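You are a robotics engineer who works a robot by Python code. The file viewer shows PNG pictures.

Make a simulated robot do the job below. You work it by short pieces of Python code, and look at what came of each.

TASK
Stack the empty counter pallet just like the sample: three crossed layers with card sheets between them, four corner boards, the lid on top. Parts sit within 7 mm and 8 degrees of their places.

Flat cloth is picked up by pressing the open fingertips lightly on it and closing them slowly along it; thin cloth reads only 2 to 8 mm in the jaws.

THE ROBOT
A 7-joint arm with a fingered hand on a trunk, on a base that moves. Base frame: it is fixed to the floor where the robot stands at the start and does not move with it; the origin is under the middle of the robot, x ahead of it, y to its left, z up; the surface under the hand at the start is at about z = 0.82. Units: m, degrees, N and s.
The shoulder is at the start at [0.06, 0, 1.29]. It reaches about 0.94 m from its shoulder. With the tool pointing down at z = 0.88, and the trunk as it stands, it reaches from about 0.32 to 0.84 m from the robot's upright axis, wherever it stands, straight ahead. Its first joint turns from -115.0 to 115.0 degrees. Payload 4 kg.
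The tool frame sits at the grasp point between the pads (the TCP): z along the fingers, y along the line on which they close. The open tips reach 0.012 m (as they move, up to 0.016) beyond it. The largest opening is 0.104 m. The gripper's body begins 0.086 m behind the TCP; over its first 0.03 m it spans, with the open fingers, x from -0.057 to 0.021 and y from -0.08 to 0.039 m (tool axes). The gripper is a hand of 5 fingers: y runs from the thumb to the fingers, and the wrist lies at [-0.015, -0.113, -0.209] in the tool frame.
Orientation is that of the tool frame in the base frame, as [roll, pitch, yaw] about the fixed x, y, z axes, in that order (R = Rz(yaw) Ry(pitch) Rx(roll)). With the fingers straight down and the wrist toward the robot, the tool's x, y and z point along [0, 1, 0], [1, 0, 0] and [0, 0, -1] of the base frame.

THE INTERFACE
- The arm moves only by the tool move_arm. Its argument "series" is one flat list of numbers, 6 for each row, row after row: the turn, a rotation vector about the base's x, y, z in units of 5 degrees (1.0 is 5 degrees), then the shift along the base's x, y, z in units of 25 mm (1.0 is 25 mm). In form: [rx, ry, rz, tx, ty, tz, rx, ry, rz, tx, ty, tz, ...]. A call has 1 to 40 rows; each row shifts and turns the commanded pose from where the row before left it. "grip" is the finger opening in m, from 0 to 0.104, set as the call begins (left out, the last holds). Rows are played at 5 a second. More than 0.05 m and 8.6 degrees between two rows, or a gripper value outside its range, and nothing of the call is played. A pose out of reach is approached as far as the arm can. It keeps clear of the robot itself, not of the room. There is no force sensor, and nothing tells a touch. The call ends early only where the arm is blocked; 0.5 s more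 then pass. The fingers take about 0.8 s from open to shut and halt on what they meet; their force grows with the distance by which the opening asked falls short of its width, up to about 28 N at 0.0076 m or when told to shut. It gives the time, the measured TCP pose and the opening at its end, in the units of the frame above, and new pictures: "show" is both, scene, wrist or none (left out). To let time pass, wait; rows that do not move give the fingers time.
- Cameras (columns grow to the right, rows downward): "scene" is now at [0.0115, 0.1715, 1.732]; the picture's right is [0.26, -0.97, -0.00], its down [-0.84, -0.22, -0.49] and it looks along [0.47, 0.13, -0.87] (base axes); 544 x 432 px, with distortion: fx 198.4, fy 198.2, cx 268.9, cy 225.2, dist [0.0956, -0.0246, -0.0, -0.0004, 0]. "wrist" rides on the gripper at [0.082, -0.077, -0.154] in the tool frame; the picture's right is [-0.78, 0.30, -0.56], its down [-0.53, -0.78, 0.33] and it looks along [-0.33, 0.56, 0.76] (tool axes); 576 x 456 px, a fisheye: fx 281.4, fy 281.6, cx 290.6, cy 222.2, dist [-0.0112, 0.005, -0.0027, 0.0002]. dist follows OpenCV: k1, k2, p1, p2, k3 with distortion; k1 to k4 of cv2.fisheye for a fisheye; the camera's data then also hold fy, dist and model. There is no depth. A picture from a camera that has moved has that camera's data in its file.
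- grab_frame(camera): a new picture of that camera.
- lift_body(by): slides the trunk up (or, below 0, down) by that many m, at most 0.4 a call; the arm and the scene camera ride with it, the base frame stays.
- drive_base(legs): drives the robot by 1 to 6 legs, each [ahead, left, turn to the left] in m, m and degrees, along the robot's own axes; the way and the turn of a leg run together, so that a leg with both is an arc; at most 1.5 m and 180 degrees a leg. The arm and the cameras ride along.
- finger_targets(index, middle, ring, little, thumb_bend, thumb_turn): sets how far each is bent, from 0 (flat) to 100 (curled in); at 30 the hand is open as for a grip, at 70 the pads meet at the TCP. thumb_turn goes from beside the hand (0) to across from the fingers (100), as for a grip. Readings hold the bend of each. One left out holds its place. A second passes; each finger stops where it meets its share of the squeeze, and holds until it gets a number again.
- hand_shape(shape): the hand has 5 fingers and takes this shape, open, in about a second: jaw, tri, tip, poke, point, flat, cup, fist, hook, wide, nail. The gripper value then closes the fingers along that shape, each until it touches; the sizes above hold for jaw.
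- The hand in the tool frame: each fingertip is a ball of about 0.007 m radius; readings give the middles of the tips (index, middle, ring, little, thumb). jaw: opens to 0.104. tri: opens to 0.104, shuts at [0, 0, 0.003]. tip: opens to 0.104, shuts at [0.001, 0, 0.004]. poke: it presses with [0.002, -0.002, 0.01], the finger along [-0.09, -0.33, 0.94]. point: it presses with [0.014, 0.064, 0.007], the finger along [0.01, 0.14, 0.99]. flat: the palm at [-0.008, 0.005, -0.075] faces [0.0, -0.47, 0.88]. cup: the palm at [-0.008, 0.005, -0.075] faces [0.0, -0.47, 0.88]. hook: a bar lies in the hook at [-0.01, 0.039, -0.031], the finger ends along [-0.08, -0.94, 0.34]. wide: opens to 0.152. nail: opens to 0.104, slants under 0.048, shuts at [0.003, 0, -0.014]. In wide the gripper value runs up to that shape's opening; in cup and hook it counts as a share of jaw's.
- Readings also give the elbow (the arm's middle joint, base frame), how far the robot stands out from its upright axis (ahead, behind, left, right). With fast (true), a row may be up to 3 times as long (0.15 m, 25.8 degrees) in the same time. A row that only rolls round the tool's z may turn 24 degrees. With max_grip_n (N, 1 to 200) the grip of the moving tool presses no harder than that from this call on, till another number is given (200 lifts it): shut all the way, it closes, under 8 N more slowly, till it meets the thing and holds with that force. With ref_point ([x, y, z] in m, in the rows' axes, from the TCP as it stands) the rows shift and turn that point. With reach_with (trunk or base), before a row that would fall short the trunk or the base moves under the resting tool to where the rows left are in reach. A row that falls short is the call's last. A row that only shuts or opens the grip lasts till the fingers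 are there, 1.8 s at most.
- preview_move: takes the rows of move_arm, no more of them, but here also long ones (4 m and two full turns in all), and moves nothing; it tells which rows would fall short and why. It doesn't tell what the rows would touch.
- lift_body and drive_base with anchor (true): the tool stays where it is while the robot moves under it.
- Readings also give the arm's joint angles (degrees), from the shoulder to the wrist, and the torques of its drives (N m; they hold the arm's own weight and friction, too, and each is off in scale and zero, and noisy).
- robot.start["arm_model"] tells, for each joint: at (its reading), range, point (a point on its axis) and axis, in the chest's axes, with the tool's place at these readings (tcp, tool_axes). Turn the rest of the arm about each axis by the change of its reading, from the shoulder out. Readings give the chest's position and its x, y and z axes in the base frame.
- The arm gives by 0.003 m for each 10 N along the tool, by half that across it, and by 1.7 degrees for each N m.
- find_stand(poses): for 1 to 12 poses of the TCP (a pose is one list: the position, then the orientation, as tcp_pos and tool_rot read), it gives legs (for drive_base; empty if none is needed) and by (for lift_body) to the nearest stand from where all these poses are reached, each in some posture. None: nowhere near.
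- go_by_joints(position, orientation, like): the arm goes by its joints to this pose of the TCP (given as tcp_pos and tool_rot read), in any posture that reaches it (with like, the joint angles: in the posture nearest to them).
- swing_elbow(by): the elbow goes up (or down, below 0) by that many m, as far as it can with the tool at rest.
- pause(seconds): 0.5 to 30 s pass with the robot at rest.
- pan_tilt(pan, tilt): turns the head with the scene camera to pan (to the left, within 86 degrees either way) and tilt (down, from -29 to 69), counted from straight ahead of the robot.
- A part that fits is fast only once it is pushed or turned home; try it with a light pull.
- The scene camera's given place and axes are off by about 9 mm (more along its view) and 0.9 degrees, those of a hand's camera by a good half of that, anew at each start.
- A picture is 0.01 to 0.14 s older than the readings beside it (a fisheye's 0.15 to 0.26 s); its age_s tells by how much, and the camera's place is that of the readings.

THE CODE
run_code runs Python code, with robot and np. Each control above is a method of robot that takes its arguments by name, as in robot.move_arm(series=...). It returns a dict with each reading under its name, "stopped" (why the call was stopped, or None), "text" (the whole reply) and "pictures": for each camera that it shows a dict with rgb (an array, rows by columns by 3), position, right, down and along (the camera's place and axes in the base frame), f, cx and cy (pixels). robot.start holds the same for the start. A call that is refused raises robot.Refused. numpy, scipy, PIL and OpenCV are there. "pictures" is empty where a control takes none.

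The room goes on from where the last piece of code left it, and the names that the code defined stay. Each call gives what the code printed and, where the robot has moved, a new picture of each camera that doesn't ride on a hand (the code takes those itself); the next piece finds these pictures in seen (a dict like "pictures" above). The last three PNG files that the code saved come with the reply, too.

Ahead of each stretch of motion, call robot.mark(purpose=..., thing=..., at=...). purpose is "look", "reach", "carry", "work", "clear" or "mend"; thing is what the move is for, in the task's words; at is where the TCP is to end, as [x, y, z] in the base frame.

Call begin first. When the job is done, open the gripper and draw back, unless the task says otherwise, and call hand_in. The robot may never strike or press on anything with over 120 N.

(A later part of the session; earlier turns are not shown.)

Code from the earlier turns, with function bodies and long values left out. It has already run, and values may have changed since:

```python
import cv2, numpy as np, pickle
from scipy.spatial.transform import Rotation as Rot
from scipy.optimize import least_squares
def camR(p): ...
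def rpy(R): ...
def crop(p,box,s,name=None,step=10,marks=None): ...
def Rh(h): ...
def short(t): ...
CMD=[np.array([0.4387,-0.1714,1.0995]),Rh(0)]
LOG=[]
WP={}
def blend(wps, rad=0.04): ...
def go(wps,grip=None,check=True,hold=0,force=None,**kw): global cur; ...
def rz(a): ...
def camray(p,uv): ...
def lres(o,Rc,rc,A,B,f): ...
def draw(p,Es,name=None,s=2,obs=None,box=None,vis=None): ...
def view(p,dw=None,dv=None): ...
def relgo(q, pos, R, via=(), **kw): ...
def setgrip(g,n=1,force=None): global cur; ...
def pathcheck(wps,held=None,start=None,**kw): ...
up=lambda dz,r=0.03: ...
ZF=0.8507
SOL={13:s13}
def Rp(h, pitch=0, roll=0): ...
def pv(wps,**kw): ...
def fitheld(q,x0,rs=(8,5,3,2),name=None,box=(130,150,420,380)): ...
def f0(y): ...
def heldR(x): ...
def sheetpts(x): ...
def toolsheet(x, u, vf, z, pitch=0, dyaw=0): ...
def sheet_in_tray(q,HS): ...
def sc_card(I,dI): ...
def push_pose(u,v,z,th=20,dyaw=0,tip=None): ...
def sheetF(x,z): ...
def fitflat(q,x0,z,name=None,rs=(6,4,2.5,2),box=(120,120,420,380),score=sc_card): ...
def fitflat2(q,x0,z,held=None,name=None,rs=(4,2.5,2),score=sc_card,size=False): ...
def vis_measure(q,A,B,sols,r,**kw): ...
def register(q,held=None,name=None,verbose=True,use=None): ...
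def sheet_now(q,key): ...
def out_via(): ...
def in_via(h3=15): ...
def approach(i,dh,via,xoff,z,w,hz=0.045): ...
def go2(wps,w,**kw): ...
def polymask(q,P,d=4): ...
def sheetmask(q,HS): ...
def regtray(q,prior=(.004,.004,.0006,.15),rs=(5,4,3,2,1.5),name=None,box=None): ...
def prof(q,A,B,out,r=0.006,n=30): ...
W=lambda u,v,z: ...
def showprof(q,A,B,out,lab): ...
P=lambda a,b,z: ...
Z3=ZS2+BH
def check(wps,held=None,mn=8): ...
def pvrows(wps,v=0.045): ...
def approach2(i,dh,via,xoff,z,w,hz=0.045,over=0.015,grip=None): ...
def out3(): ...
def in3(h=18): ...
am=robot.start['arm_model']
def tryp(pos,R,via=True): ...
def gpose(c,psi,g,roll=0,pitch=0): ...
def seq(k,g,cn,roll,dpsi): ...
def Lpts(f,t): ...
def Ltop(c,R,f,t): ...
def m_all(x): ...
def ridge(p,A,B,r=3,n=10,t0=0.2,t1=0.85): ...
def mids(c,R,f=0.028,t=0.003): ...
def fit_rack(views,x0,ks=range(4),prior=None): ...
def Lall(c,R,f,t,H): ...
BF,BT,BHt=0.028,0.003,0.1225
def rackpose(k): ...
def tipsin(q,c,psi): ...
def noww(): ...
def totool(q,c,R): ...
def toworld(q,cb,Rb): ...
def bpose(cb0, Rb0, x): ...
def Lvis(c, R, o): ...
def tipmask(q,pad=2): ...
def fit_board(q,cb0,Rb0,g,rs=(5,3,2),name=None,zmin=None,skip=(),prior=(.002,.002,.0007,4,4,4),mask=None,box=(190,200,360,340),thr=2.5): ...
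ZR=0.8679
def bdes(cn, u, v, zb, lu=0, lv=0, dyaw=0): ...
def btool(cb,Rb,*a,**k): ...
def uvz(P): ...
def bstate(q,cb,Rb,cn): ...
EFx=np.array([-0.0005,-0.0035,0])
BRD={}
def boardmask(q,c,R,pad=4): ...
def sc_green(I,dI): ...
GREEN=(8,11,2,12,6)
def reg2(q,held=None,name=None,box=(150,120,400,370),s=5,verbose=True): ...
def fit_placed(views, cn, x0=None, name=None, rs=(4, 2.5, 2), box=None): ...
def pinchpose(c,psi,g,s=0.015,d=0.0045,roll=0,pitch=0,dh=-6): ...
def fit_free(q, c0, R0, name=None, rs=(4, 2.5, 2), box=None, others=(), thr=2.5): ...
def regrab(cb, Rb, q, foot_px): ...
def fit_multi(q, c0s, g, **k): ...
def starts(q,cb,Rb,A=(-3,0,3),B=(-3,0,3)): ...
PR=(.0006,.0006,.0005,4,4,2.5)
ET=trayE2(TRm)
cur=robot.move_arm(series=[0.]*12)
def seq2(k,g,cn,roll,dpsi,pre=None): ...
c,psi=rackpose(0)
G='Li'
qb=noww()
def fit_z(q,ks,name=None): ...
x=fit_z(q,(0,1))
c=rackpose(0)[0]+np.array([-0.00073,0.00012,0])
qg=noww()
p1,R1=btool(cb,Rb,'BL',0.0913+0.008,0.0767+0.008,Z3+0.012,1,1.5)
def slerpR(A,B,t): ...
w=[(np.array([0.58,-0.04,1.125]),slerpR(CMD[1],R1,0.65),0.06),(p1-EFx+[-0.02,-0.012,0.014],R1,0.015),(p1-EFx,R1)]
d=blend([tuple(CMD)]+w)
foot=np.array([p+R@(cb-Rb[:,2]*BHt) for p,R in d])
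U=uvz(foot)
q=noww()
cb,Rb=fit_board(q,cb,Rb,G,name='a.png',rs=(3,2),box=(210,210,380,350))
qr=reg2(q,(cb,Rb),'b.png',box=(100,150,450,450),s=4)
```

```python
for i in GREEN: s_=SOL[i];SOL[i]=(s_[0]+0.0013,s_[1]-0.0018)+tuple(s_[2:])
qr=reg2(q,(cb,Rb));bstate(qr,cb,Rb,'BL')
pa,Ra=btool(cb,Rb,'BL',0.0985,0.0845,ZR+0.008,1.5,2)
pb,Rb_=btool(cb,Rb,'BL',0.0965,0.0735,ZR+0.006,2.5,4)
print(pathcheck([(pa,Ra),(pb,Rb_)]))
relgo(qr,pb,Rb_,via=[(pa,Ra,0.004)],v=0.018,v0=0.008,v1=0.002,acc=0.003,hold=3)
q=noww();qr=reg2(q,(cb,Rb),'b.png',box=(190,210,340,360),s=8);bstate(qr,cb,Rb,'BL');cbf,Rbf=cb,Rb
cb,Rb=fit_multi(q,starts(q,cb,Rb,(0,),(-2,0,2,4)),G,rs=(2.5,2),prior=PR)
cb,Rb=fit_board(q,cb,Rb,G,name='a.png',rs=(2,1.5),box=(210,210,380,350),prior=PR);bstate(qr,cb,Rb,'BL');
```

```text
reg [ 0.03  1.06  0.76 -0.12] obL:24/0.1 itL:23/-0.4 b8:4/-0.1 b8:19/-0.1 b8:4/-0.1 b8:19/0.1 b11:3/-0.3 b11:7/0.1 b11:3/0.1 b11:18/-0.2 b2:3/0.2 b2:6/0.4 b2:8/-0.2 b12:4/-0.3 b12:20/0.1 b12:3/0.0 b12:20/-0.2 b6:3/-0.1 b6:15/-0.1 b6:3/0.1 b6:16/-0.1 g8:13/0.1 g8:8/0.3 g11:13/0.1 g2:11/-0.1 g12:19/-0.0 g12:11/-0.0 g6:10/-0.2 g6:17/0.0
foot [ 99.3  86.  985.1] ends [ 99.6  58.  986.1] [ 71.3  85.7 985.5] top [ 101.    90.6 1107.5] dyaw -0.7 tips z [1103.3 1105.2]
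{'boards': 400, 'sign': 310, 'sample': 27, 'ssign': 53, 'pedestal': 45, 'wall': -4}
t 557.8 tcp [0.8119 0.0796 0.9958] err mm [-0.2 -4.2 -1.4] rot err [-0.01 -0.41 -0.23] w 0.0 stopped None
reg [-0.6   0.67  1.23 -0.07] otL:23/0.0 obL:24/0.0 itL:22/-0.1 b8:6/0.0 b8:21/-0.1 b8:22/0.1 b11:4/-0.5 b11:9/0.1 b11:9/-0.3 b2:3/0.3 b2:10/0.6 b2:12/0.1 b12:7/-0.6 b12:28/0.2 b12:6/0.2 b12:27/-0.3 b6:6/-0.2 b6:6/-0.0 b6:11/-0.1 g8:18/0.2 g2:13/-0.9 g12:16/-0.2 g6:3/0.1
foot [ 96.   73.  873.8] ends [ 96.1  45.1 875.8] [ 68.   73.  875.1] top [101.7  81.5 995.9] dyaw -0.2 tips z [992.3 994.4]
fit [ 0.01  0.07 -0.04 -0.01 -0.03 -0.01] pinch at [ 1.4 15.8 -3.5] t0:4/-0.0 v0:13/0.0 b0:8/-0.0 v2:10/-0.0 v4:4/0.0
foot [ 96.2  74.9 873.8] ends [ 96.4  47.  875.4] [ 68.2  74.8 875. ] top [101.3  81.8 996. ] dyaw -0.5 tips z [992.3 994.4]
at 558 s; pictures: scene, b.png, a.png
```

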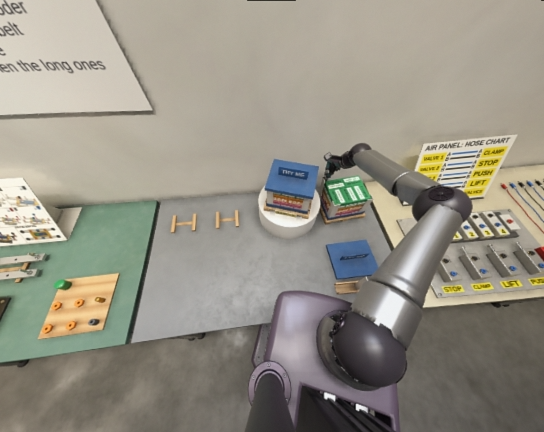

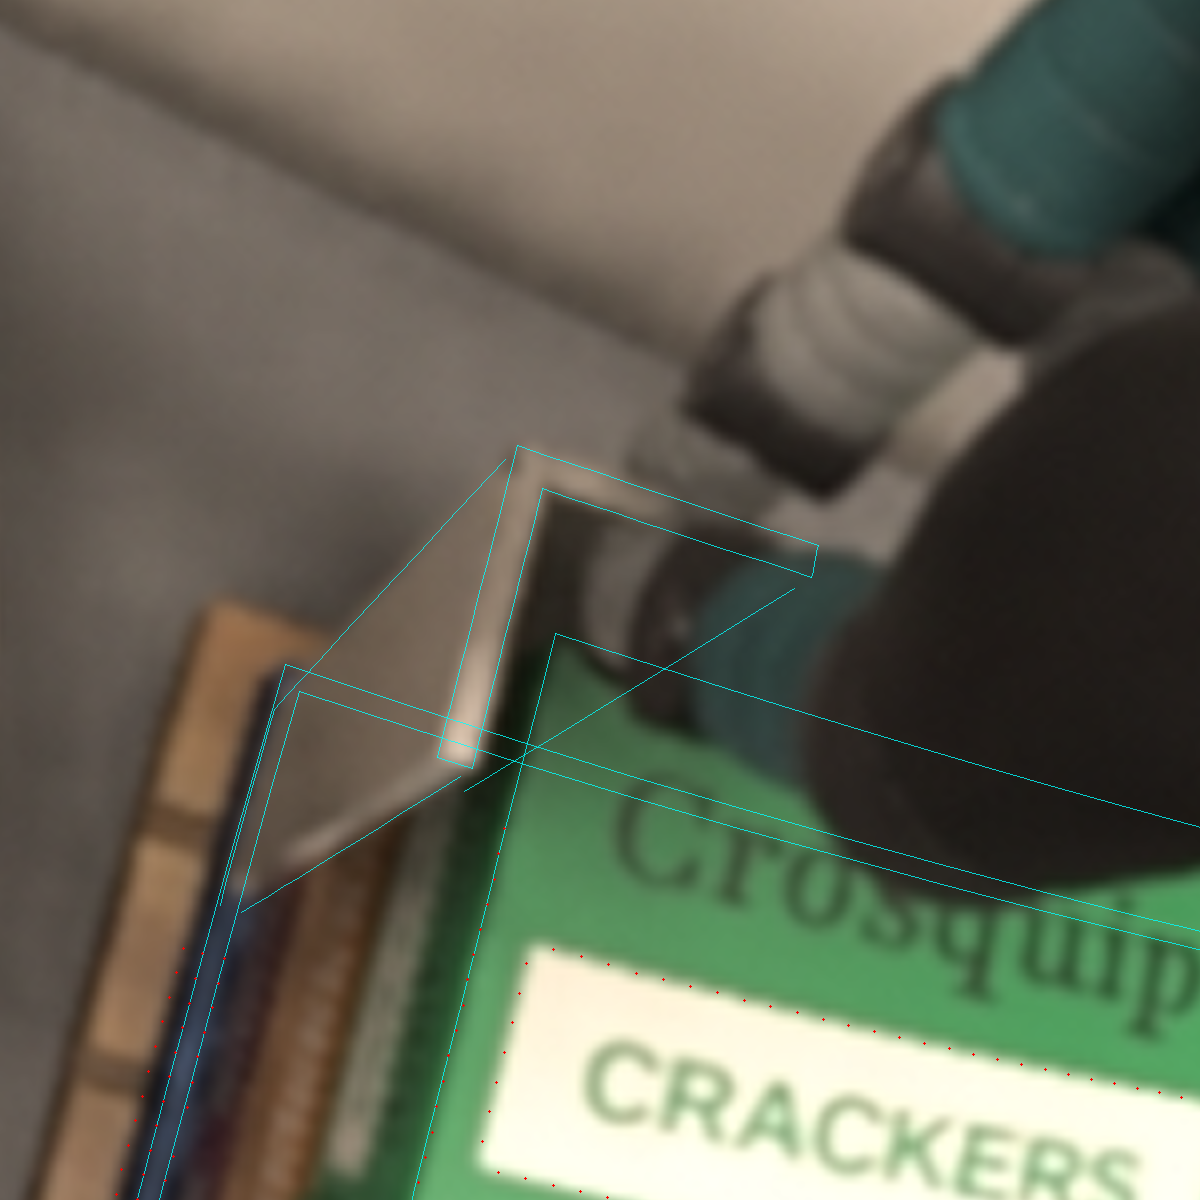

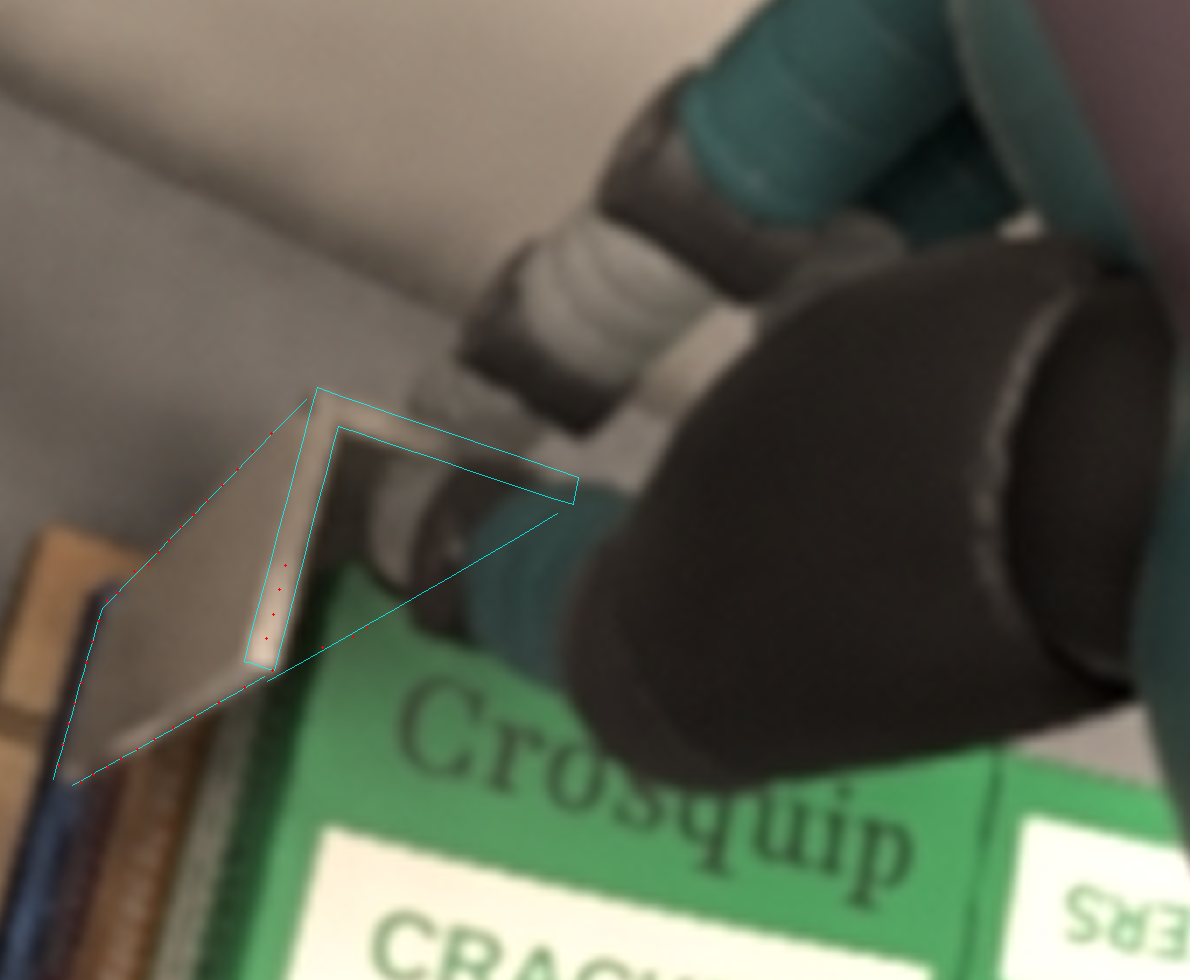

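```python
pb,Rb_=btool(cbf,Rbf,'BL',0.0900,0.0730,ZR+0.005,2.8,3.8)
relgo(qr,pb,Rb_,v=0.003,v0=0.003,v1=0.002,hold=3)
q=noww();qr=reg2(q,(cb,Rb),verbose=False);bstate(qr,cbf,Rbf,'BL')
cb,Rb=fit_board(q,cb,Rb,G,rs=(2.5,2,1.5),prior=PR);bstate(qr,cb,Rb,'BL');c,R=toworld(qr,cb,Rb)
draw(qr,ET[:4]+ET[12:16]+[(c+R@A,c+R@B) for A,B,n in Lvis(c,R,qr['position'])],'a.png',12,None,(205,260,290,345));crop(q,(205,260,290,345),12,'b.png');
```

```text
t 558.9 tcp [0.8147 0.0732 0.9959] err mm [ 0.4 -5.4 -0.4] rot err [ 0.03 -0.21 -0.36] w 0.0 stopped None
foot [ 89.6  72.1 873.3] ends [ 89.7  44.2 875.2] [ 61.6  72.1 874.6] top [ 95.3  80.7 995.4] dyaw -0.2 tips z [991.7 993.8]
fit [ 0.01  0.04  0.05 -1.24  0.84  0.4 ] pinch at [ 1.6 15.8 -3.1] t0:5/-0.0 t1:2/0.1 v0:13/0.1 b0:8/-0.0 v2:11/0.0 v4:5/-0.2
foot [ 92.5  75.9 873.1] ends [ 92.5  47.9 874.2] [ 64.5  75.8 873.6] top [ 95.   81.  995.4] dyaw -0.1 tips z [991.7 993.8]
at 559 s; pictures: scene, a.png, b.png
```

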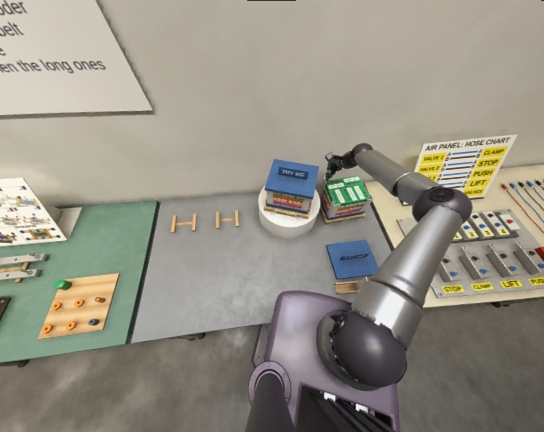

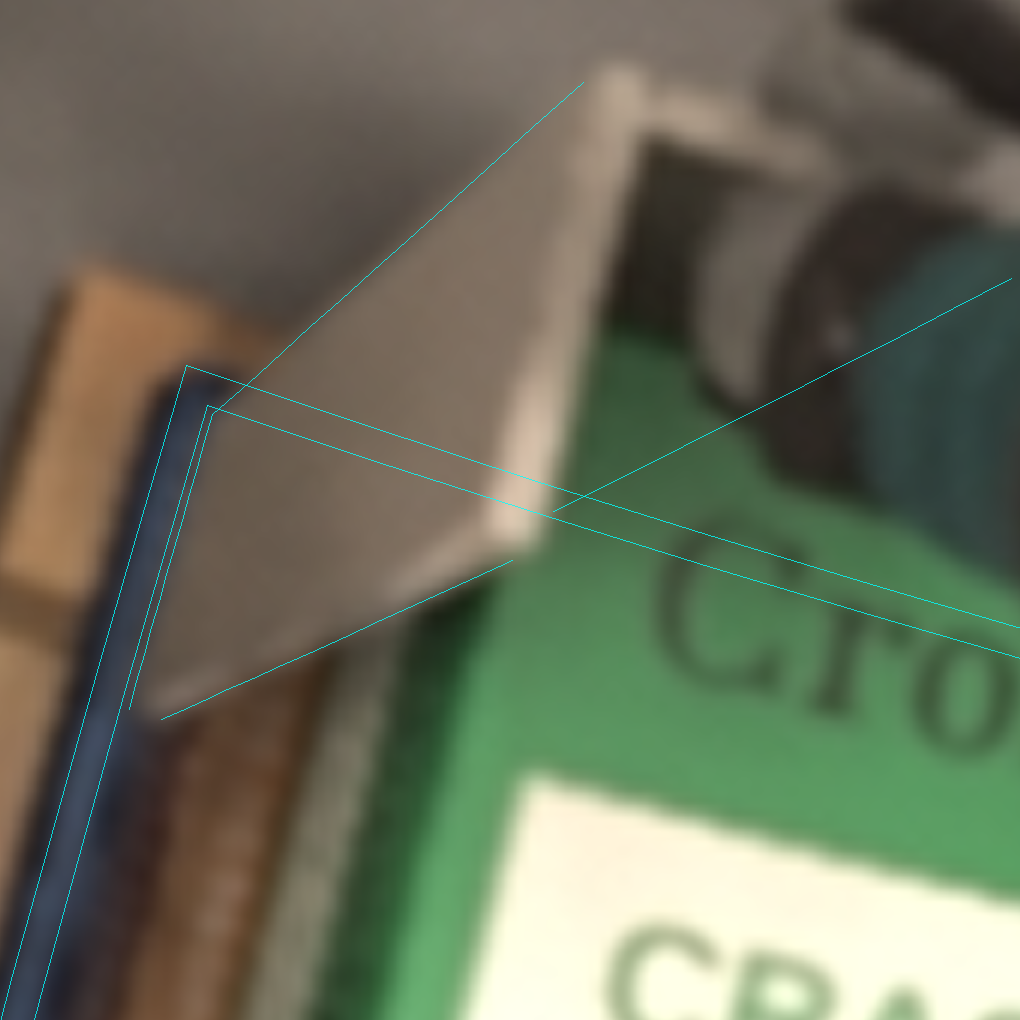

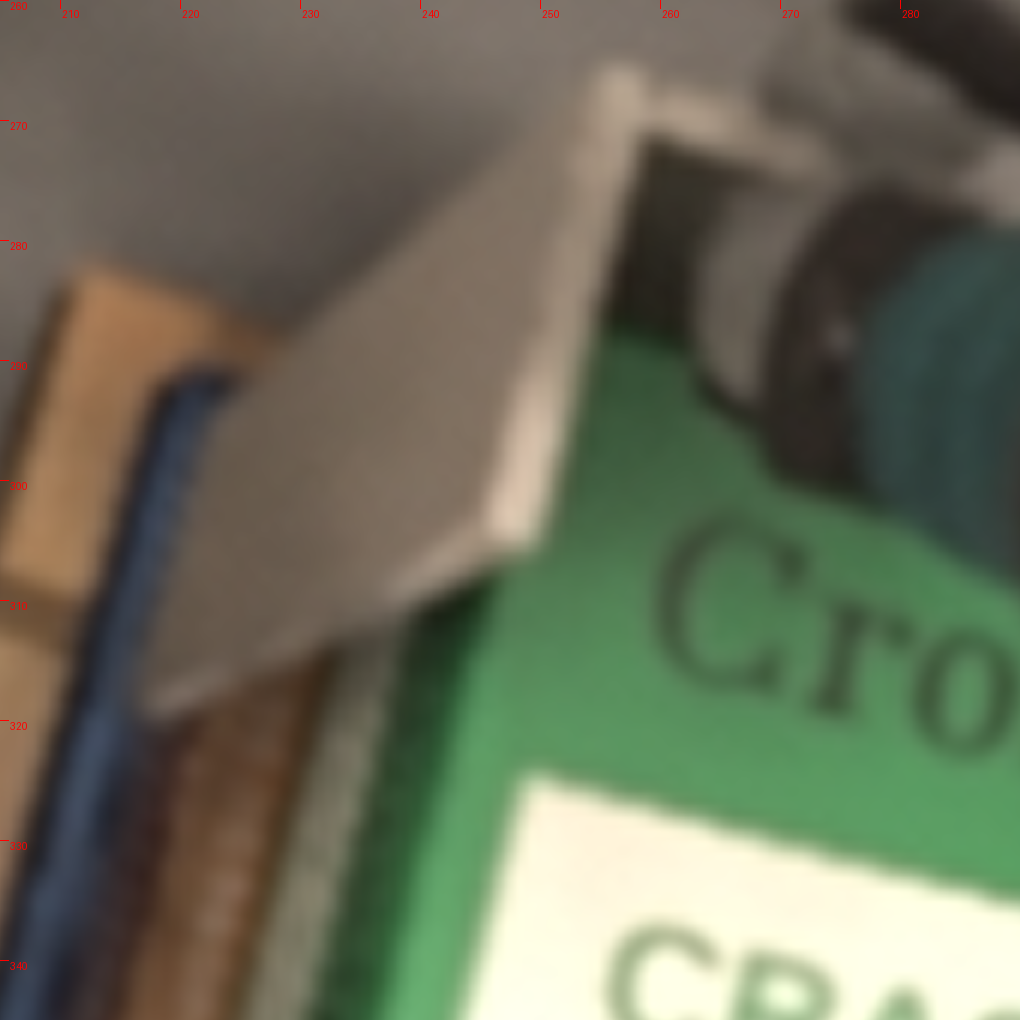

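```python
pb,Rb_=btool(cb,Rb,'BL',0.0900,0.0757,ZR+0.0035,5.0,2.6)
print(pathcheck([(pb,Rb_)]))
relgo(qr,pb,Rb_,v=0.003,v0=0.003,v1=0.002,hold=3)
q=noww();qr=reg2(q,(cb,Rb),verbose=False);bstate(qr,cb,Rb,'BL')
cb,Rb=fit_board(q,cb,Rb,G,rs=(2.5,2,1.5),prior=PR);bstate(qr,cb,Rb,'BL');c,R=toworld(qr,cb,Rb)
draw(qr,ET[:4]+ET[12:16]+[(c+R@A,c+R@B) for A,B,n in Lvis(c,R,qr['position'])],'a.png',12,None,(205,260,290,345));crop(q,(205,260,290,345),12,'b.png');
```

```text
{'boards': 399, 'sign': 309, 'sample': 20, 'ssign': 43, 'pedestal': 43, 'wall': 2}
t 561.2 tcp [0.8125 0.0804 0.9957] err mm [ 0.4 -3.5  0.3] rot err [ 0.21 -0.22 -0.19] w 0.0 stopped None
foot [ 92.3  76.4 872. ] ends [ 92.2  48.4 873.2] [ 64.4  76.5 874.3] top [102.6  81.8 993.9] dyaw 0.1 tips z [991.2 993.3]
fit [-0.46  0.19 -0.23  0.48 -0.8  -0.23] pinch at [ 1.5 16.1 -3.5] t0:4/-0.0 v0:15/0.1 b0:8/-0.1 v2:11/0.1 v4:8/-0.2
foot [ 90.8  74.8 872.3] ends [ 90.9  46.8 874. ] [ 62.9  74.9 874.9] top [102.1  81.9 994.1] dyaw -0.2 tips z [991.2 993.3]
at 561 s; pictures: scene, a.png, b.png
```

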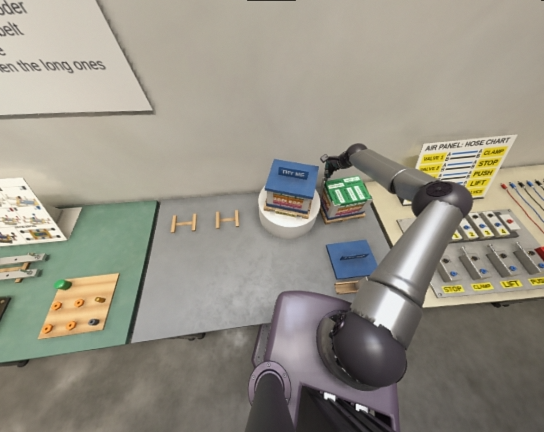

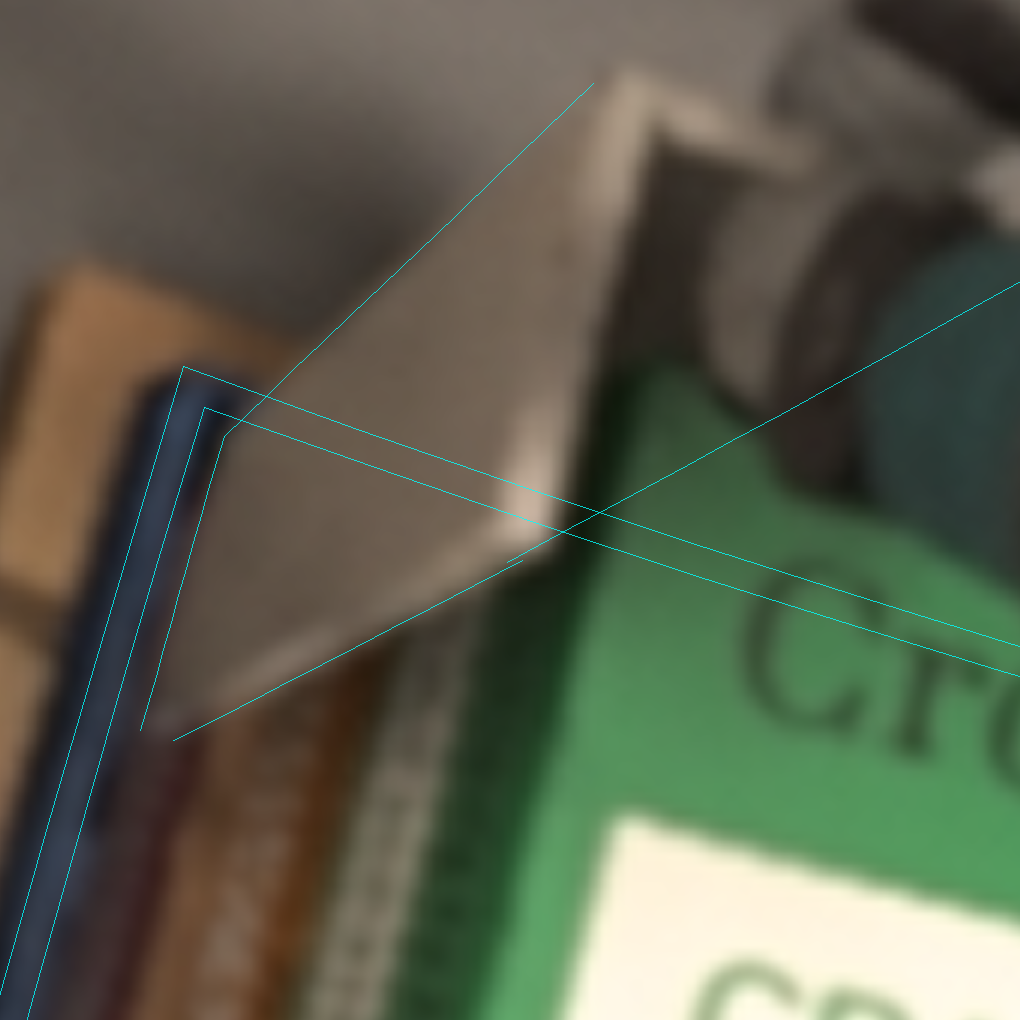

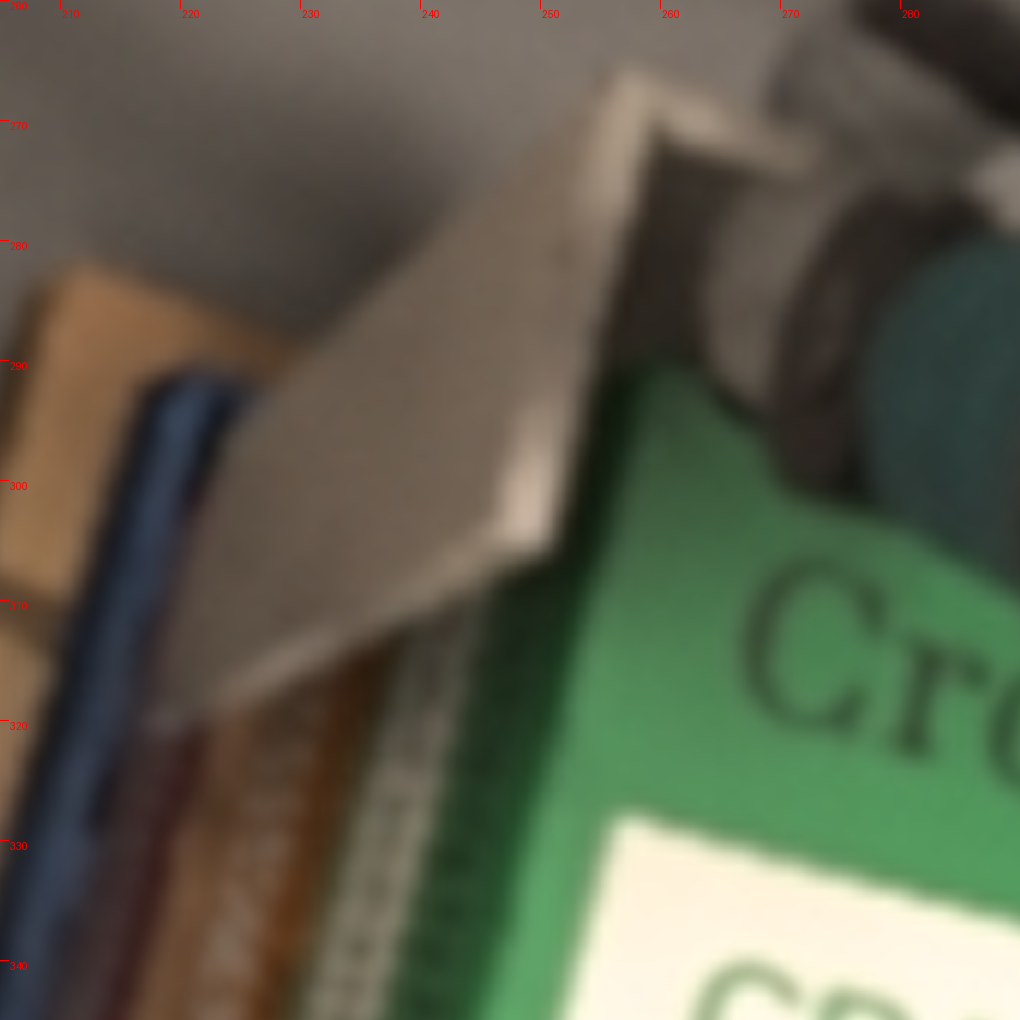

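```python
pa,Ra=btool(cb,Rb,'BL',0.0903,0.0748,ZR-0.0030,5.0,3.0)
pb,Rb_=btool(cb,Rb,'BL',0.0910,0.0752,ZR-0.0048,2.8,2.2)
relgo(qr,pb,Rb_,via=[(pa,Ra,0.001)],v=0.003,v0=0.003,v1=0.002,hold=3)
q=noww();qr=reg2(q,(cb,Rb),verbose=False);bstate(qr,cb,Rb,'BL')
cb,Rb=fit_board(q,cb,Rb,G,rs=(2.5,2,1.5),prior=(.001,.001,.002,4,4,2.5),skip=('b0',),zmin=-0.113);bstate(qr,cb,Rb,'BL');c,R=toworld(qr,cb,Rb)
draw(qr,ET[:4]+ET[12:16]+Ltop(c,R,BF,BT)+[(c+R@A,c+R@B) for A,B,n in Lvis(c,R,qr['position'])],'a.png',12,None,(205,260,290,345));print(cur['joint torques'],LOG[-2][2]['joint torques'])
```

```text
t 563.7 tcp [0.8128 0.0752 0.9862] err mm [ 0.3 -3.2  0.3] rot err [ 0.07 -0.17 -0.08] w 0.0 stopped None
foot [ 89.8  74.4 862.9] ends [ 89.9  46.4 864. ] [ 61.9  74.4 864.3] top [ 96.1  79.3 985.1] dyaw -0.1 tips z [981.6 983.4]
fit [ 0.08  0.19 -0.55 -0.69  0.23 -0.28] pinch at [ 1.6 16.1 -3.8] t0:6/0.0 t1:2/-0.1 v0:14/0.0 v2:11/-0.0 v4:5/0.2
foot [ 91.3  75.1 863.3] ends [ 91.5  47.1 864.3] [ 63.3  75.  864.4] top [ 96.1  79.6 985.6] dyaw -0.3 tips z [981.6 983.4]
[-0.39, -28.69, 4.58, -2.44, 0.07, -0.62, -0.03] [-0.25, -30.41, 4.89, -2.18, 0.0, -1.08, 0.0]
at 564 s; pictures: scene, a.png
```

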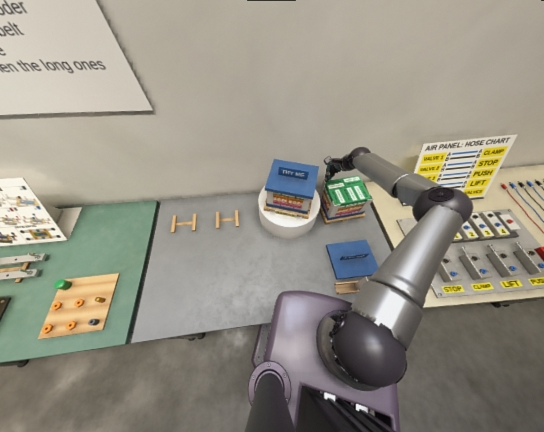

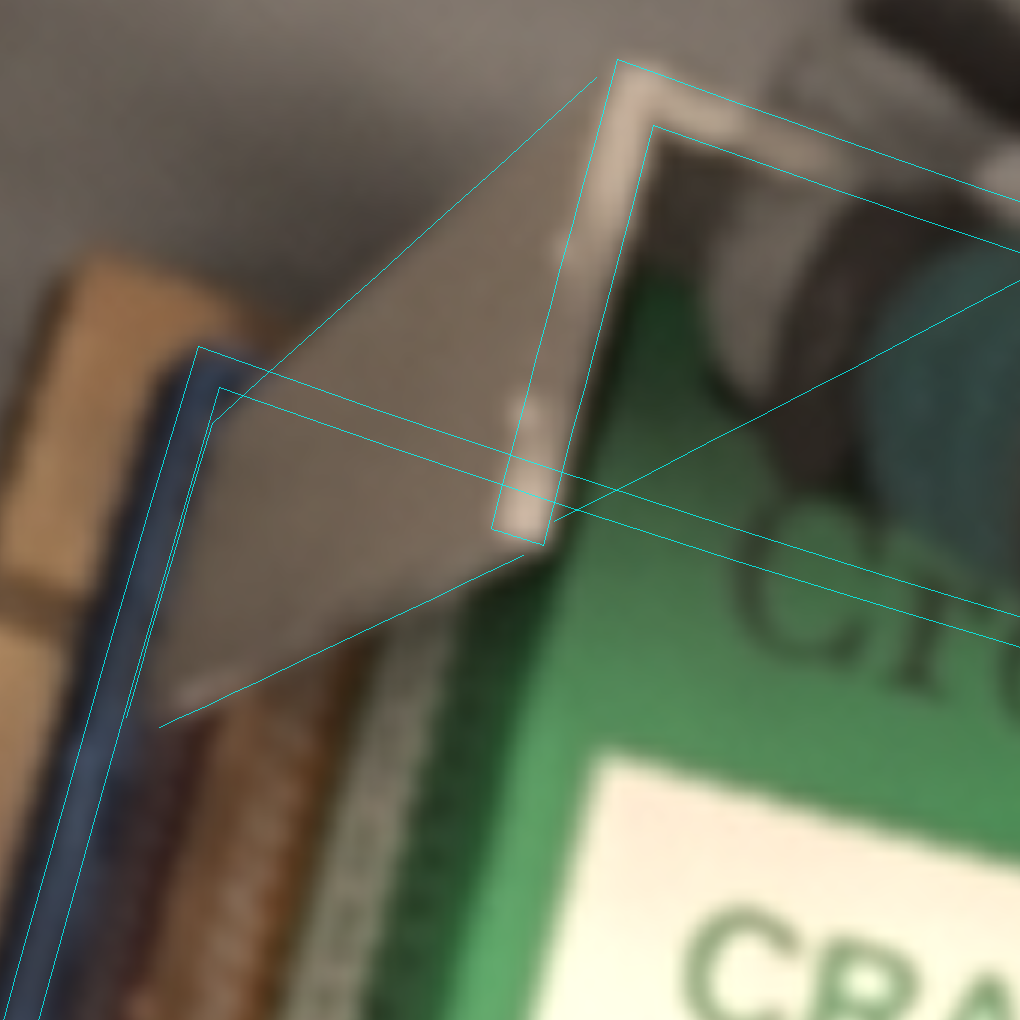

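```python
robot.mark(purpose='clear',thing='corner board',at=[float(a) for a in CMD[0]+[0,0,0.05]])
setgrip(0.013,n=1,force=200)
cur=robot.move_arm(series=[0.]*6);print(cur['fingertips'],cur['gripper_width'])
BRD['BL']=bdes('BL',0.0915,0.076,ZF,1.4,0.5)
q=noww();q1=reg2(q,verbose=False);draw(q1,Ltop(*BRD['BL'],BF,BT),'a.png',7,None,(190,210,360,350));
```

```text
t 565.2 tcp [0.8131 0.0751 0.9864] err mm [ 0.6 -3.3  0.5] rot err [ 0.07 -0.17 -0.08] w 0.0155 stopped None
[64.0, 93.0, 95.0, 97.0, 63.0, 100.0] [[0.0003, 0.0143, 0.0038], [-0.0076, -0.0039, -0.0482], [-0.0255, -0.0081, -0.0569], [-0.0355, -0.0085, -0.0634], [0.0, -0.0192, 0.0026]]
[[-0.0005, 0.0139, 0.0046], [-0.0076, -0.0039, -0.0482], [-0.0253, -0.0067, -0.0562], [-0.0355, -0.0082, -0.0617], [0.0, -0.0192, 0.0026]] 0.0154
at 566 s; pictures: scene, a.png
```

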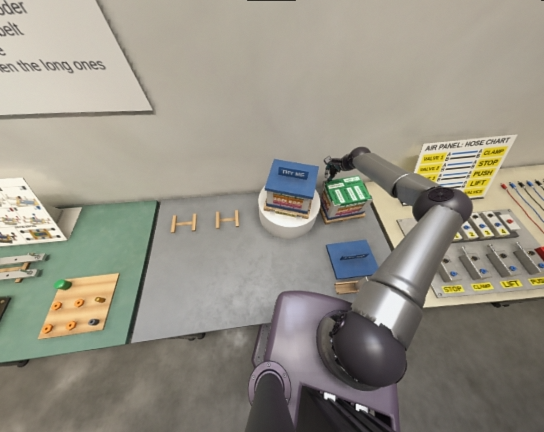

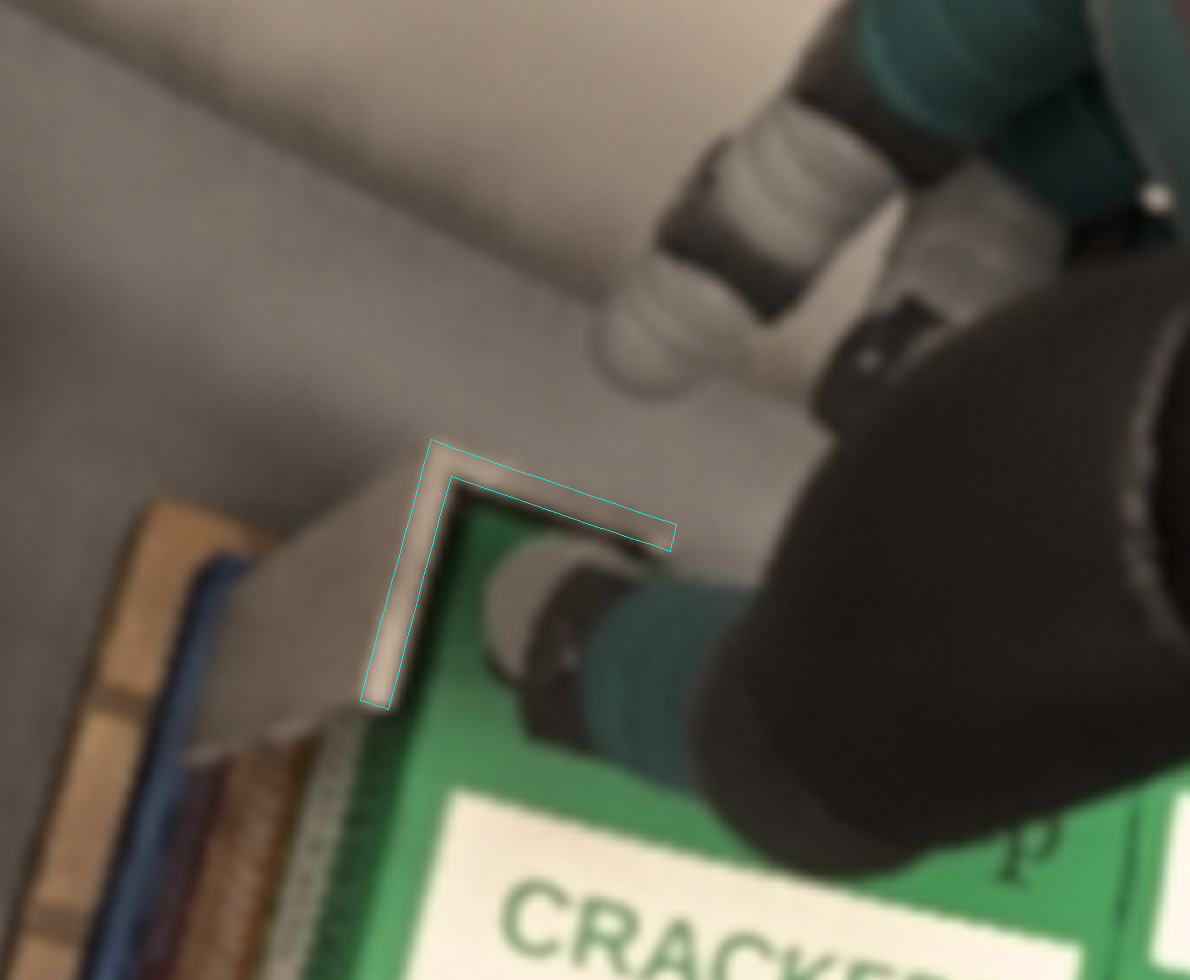

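```python
AP=np.array(am['point']);AX=np.array(am['axis']);A0=np.array(am['at']);RG=np.array(am['range'])
def fk(th):
    T=np.eye(4);pts=[]
    for i in range(7):
        pts.append(T[:3,:3]@AP[i]+T[:3,3])
        R=Rot.from_rotvec(AX[i]/np.linalg.norm(AX[i])*np.radians(th[i]-A0[i])).as_matrix();M=np.eye(4);M[:3,:3]=R;M[:3,3]=AP[i]-R@AP[i];T=T@M
    return T[:3,:3]@np.array(am['tcp'])+T[:3,3],T[:3,:3]@np.array(am['tool_axes']).T,np.array(pts)
Cp=np.array(cur['chest position']);CA=np.array(cur['chest axes']).T
p,R,pts=fk(np.array(cur['joint angles']));print(Cp+CA@p,cur['tcp_pos'],Cp+CA@pts[3],cur['elbow'])
c,psi=rackpose(1);G='Fi';pos,R=pinchpose(c,psi,G,s=0.017,d=0.0045);print(pos,rpy(R))
rng=np.random.default_rng(0);S=[]
for _ in range(60):
    f=lambda th:(lambda a:np.r_[(Cp+CA@a[0]-pos)*1000,Rot.from_matrix(CA@a[1]@R.T).as_rotvec(degrees=True)*5])(fk(th))
    s=least_squares(f,rng.uniform(RG[:,0],RG[:,1]),bounds=(RG[:,0],RG[:,1]),max_nfev=60)
    if s.cost<0.1: S.append(np.r_[s.x,Cp+CA@fk(s.x)[2][3]])
S=np.array(S);print(np.round(S[np.argsort(S[:,8])],2))
for l in LOG[-9:-5]: print(np.round(l[0],3),np.round(rpy(l[1])),l[2]['elbow'],l[2]['joint angles'])
```

```text
[0.8123 0.0745 0.9863] [0.8131, 0.0751, 0.9864] [ 0.4358 -0.1377  1.3294] [0.4333, -0.1378, 1.3298]
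[ 0.3567 -0.1562  0.947 ] [180.       0.     -75.1175]
[[  74.63   95.82   69.74  112.8    92.5  -107.16   26.45    0.21   -0.33    1.25]
 [  75.55   98.42   71.46  112.78  -89.3   109.91 -153.47    0.2    -0.33    1.24]
 [  72.62   90.92   66.34  112.76   95.94 -101.89   26.04    0.22   -0.33    1.28]
 [  72.06   89.61   65.39  112.8    96.84 -100.46   25.89    0.23   -0.33    1.29]
 [  72.02   89.5    65.31  112.8    96.92 -100.34   25.87    0.23   -0.33    1.29]
 [  70.85   87.07   63.49  112.8    98.65  -97.67   25.5     0.23   -0.33    1.31]
 [  64.49   76.6    54.42  112.78  106.73  -85.76   22.82    0.26   -0.31    1.37]
 [  63.88   75.81   53.63  112.76  -72.58   84.83 -157.48    0.27   -0.3     1.38]
 [  61.82   73.21   50.9   112.78  -70.29   81.71 -158.52    0.28   -0.29    1.39]
 [  52.53   64.48   39.33  112.8   119.17  -70.51   16.26    0.31   -0.25    1.44]
 [  42.18   58.51   27.11  112.78  -50.84   61.51 -170.42    0.34   -0.2     1.47]
 [  41.66   58.28   26.51  112.8   129.65  -61.12    9.22    0.34   -0.2     1.47]
 [  39.98   57.61   24.57  112.78  -48.72   59.93 -171.96    0.34   -0.19    1.48]
 [  38.2    56.95   22.52  112.8   133.02  -58.71    6.77    0.35   -0.18    1.48]
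 [  36.74   56.46   20.85  112.81  134.45  -57.76    5.71    0.35   -0.17    1.48]
 [  29.98   54.75   13.15  112.81  141.27  -53.84    0.48    0.37   -0.14    1.49]
 [  27.13   54.28    9.93  112.81  144.26  -52.41   -1.87    0.37   -0.13    1.49]
 [  24.27   53.94    6.69  112.81  147.34  -51.09   -4.34    0.38   -0.11    1.5 ]
 [  20.33   53.72    2.21  112.71  -28.15   49.54  171.92    0.38   -0.1     1.5 ]
 [  19.22   53.67    0.99  112.79  -26.97   49.07  171.03    0.38   -0.09    1.5 ]
 [  18.32   53.67   -0.03  112.79  -25.92   48.74  170.17    0.39   -0.09    1.5 ]
 [  17.57   53.67   -0.87  112.79  -25.04   48.48  169.44    0.39   -0.08    1.5 ]
 [  14.03   53.81   -4.85  112.81  159.22  -47.36  -14.09    0.39   -0.07    1.5 ]
 [  13.69   53.84   -5.25  112.79  -20.34   47.27  165.54    0.39   -0.06    1.5 ]
 [  12.8    53.91   -6.25  112.81  160.76  -47.02  -15.38    0.39   -0.06    1.5 ]
 [  11.15   54.11   -8.13  112.74  162.89  -46.67  -17.16    0.4    -0.05    1.49]
 [  -0.24   56.53  -21.07  112.79   -1.38   45.04  149.53    0.41    0.      1.48]
 [  -4.48   58.08  -25.95  112.78    5.09   45.18  144.04    0.41    0.03    1.47]
 [  -9.17   60.35  -31.43  112.68   12.64   45.99  137.63    0.42    0.05    1.46]
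 [ -19.14   67.12  -43.32  112.8  -150.39  -49.94  -56.46    0.42    0.11    1.43]
 [ -20.93   68.75  -45.54  112.8  -147.2   -51.14  -59.03    0.42    0.12    1.42]
 [ -21.45   69.27  -46.19  112.77 -146.28  -51.56  -59.76    0.42    0.12    1.41]
 [ -23.09   70.92  -48.28  112.8    36.68   52.84  117.86    0.42    0.13    1.4 ]
 [ -27.15   75.71  -53.53  112.8  -135.91  -56.83  -67.87    0.42    0.16    1.38]
 [ -43.78  135.06  -94.7   112.81  -87.66 -114.4   -89.73    0.3     0.17    1.04]
 [ -30.23   80.11  -57.73  112.8    49.85   60.74  107.86    0.42    0.18    1.35]
 [ -30.32   80.25  -57.85  112.8  -129.98  -60.86  -72.26    0.42    0.18    1.35]
 [ -31.19   81.67  -59.1   112.8    51.69   62.15  106.54    0.41    0.18    1.34]
 [ -37.32   94.2   -68.64  112.79   64.01   73.99   98.56    0.39    0.21    1.26]
 [ -38.06   96.13  -69.95  112.81   65.62   75.85   97.65    0.39    0.22    1.25]]
[ 0.705 -0.153  1.035] [170.  -3. 107.] [0.2592, -0.3093, 1.3619] [65.2, 77.4, 64.4, 86.8, -65.3, 18.2, -7.4]
[ 0.347 -0.071  0.969] [-179.  -12. -165.] [0.1451, -0.3485, 1.2791] [84.8, 91.2, 70.0, 115.2, -60.5, 75.0, -79.8]
[ 0.346 -0.069  0.947] [-178.  -12. -165.] [0.1566, -0.3459, 1.2701] [83.5, 92.5, 67.3, 114.4, -62.8, 73.0, -80.2]
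[ 0.396 -0.069  1.042] [-178.  -12. -165.] [0.1833, -0.3394, 1.3134] [78.6, 86.8, 79.6, 109.8, -52.6, 81.3, -76.7]
at 566 s; pictures: none, as the robot has not moved
```

```python
BRD['BL']=fit_placed([q1],'BL',[0.0915,0.076,ZF,1.4,0.5,0])
w=[up(0.04,0.025),(np.array([0.66,0.0,1.06]),Rp(50,0,6),0.05),(np.array([0.47,-0.11,1.05]),Rh(125),0.05),(pos+[0,0,0.06],R,0.03),(pos+[0,0,0.022]-EFx,R)]
print(pathcheck(w),pvrows(w,0.04))
cbn,Rbn=R.T@(c-pos),R.T@rz(psi);p1,R1=btool(cbn,Rbn,'BR',0.099,0.085,Z3+0.012,1,1.5);p2,R2=btool(cbn,Rbn,'BR',0.089,0.073,ZR-0.005,3,4)
print(short(pv(w+[(pos,R),(pos+[0,0,0.05],R),(pos+[0.05,0,0.095],R),(np.array([0.52,-0.14,1.09]),Rh(130)),(np.array([0.68,-0.11,1.125]),Rh(60)),(p1,R1),(p2,R2)])))
```

```text
BL foot,lean,yaw [ 91.4  75.8 848.6   1.1   1.2  -0.5] sd z 3.9 top [ 93.8  78.4 971.1] t0:10/-0.0 v0:10/0.0 v2:7/0.0
{'boards': 22, 'sign': 98, 'sample': 14, 'ssign': 48, 'pedestal': 36, 'wall': 5} (30, 'every row is in reach | ')
every row is in reach |
at 566 s; pictures: scene
```

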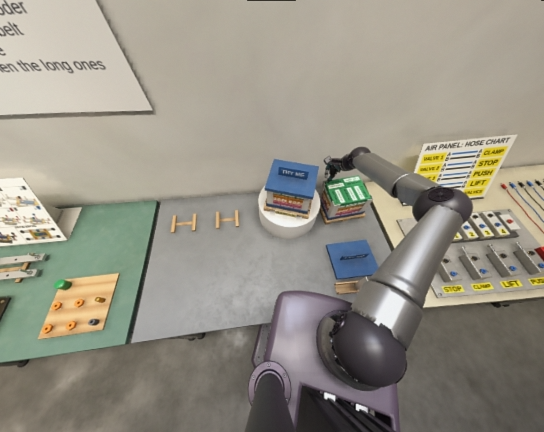

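```python
w[1]=(np.array([0.68,-0.045,1.06]),Rp(50,0,6),0.05);print(pathcheck(w))
robot.mark(purpose='reach',thing='corner board',at=[float(a) for a in pos])
go(w,grip=0.024,hold=2);print(cur['joint angles'],cur['elbow'])
qb=noww();print(tipsin(qb,c,psi))
c2,R2=fit_free(qb,c,rz(psi),'a.png',box=(170,200,360,360))
```

```text
{'boards': 22, 'sign': 98, 'sample': 14, 'ssign': 48, 'pedestal': 36, 'wall': 5}
t 572.9 tcp [ 0.359  -0.1567  0.9686] err mm [ 1.8 -4.  -0.4] rot err [-0.01  0.41 -0.08] w 0.0228 stopped None
[69.5, 82.0, 63.2, 113.1, -76.5, 96.0, -155.5] [0.2353, -0.3211, 1.3412]
[[ 16.1 -17.6  16.2]
 [ 21.2  21.6  16.3]]
shift [-1.57  2.71  0.05] 0v1:16/-0.2 0v5:11/0.1
at 573 s; pictures: scene, a.png
```

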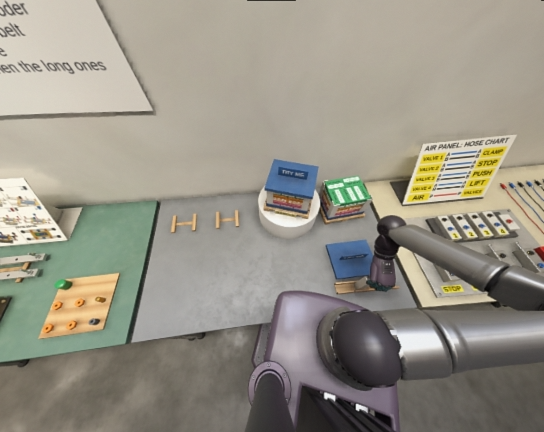

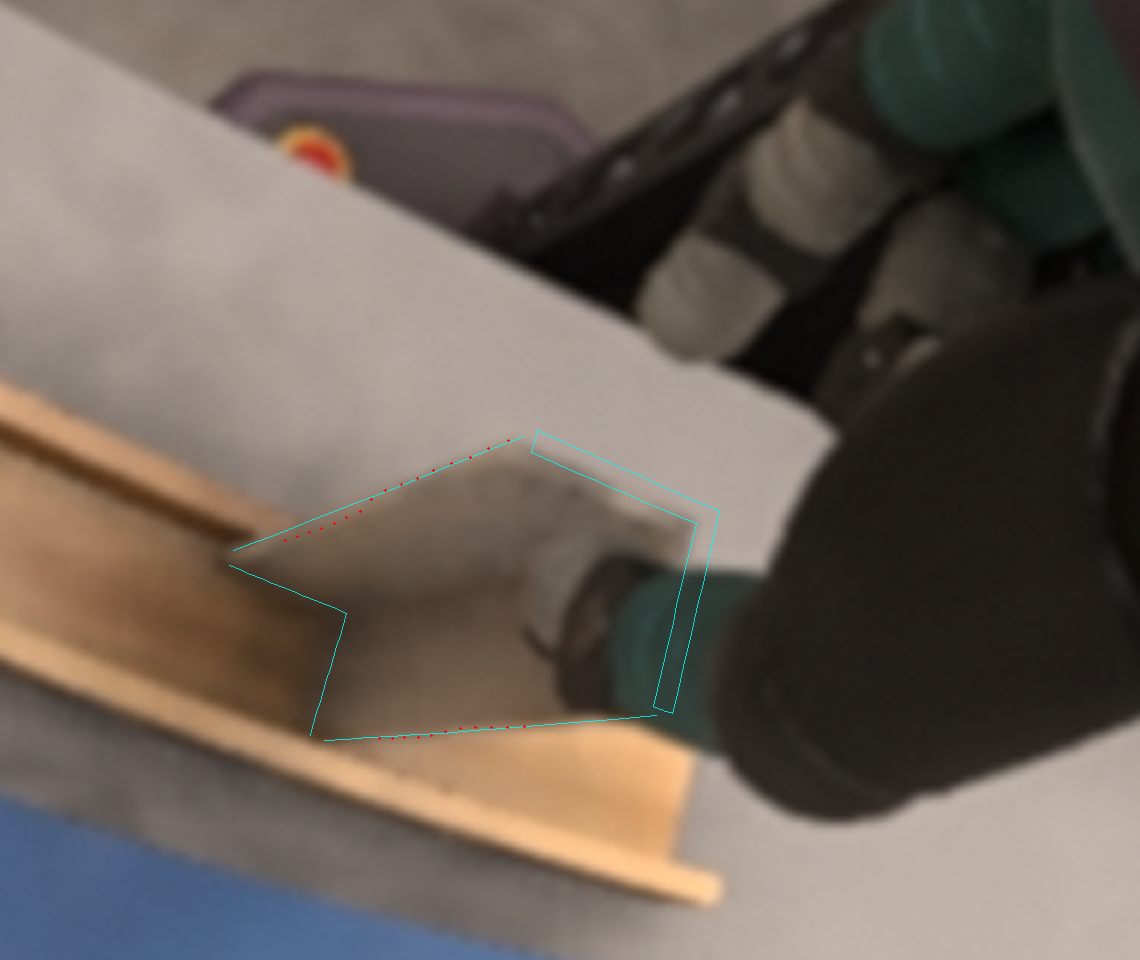

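```python
E=Ltop(c,rz(psi),BF,BT)+[(c+rz(psi)@A,c+rz(psi)@B) for A,B,n in Lvis(c,rz(psi),qb['position'])]
qe=dict(qb);qe['rgb']=np.clip((qb['rgb'].astype(float)-70)*2.0,0,255).astype(np.uint8)
draw(qe,E,'a.png',10,None,(195,255,310,335));crop(qe,(195,255,310,335),10,'b.png');
```

```text
at 573 s; pictures: a.png, b.png
```

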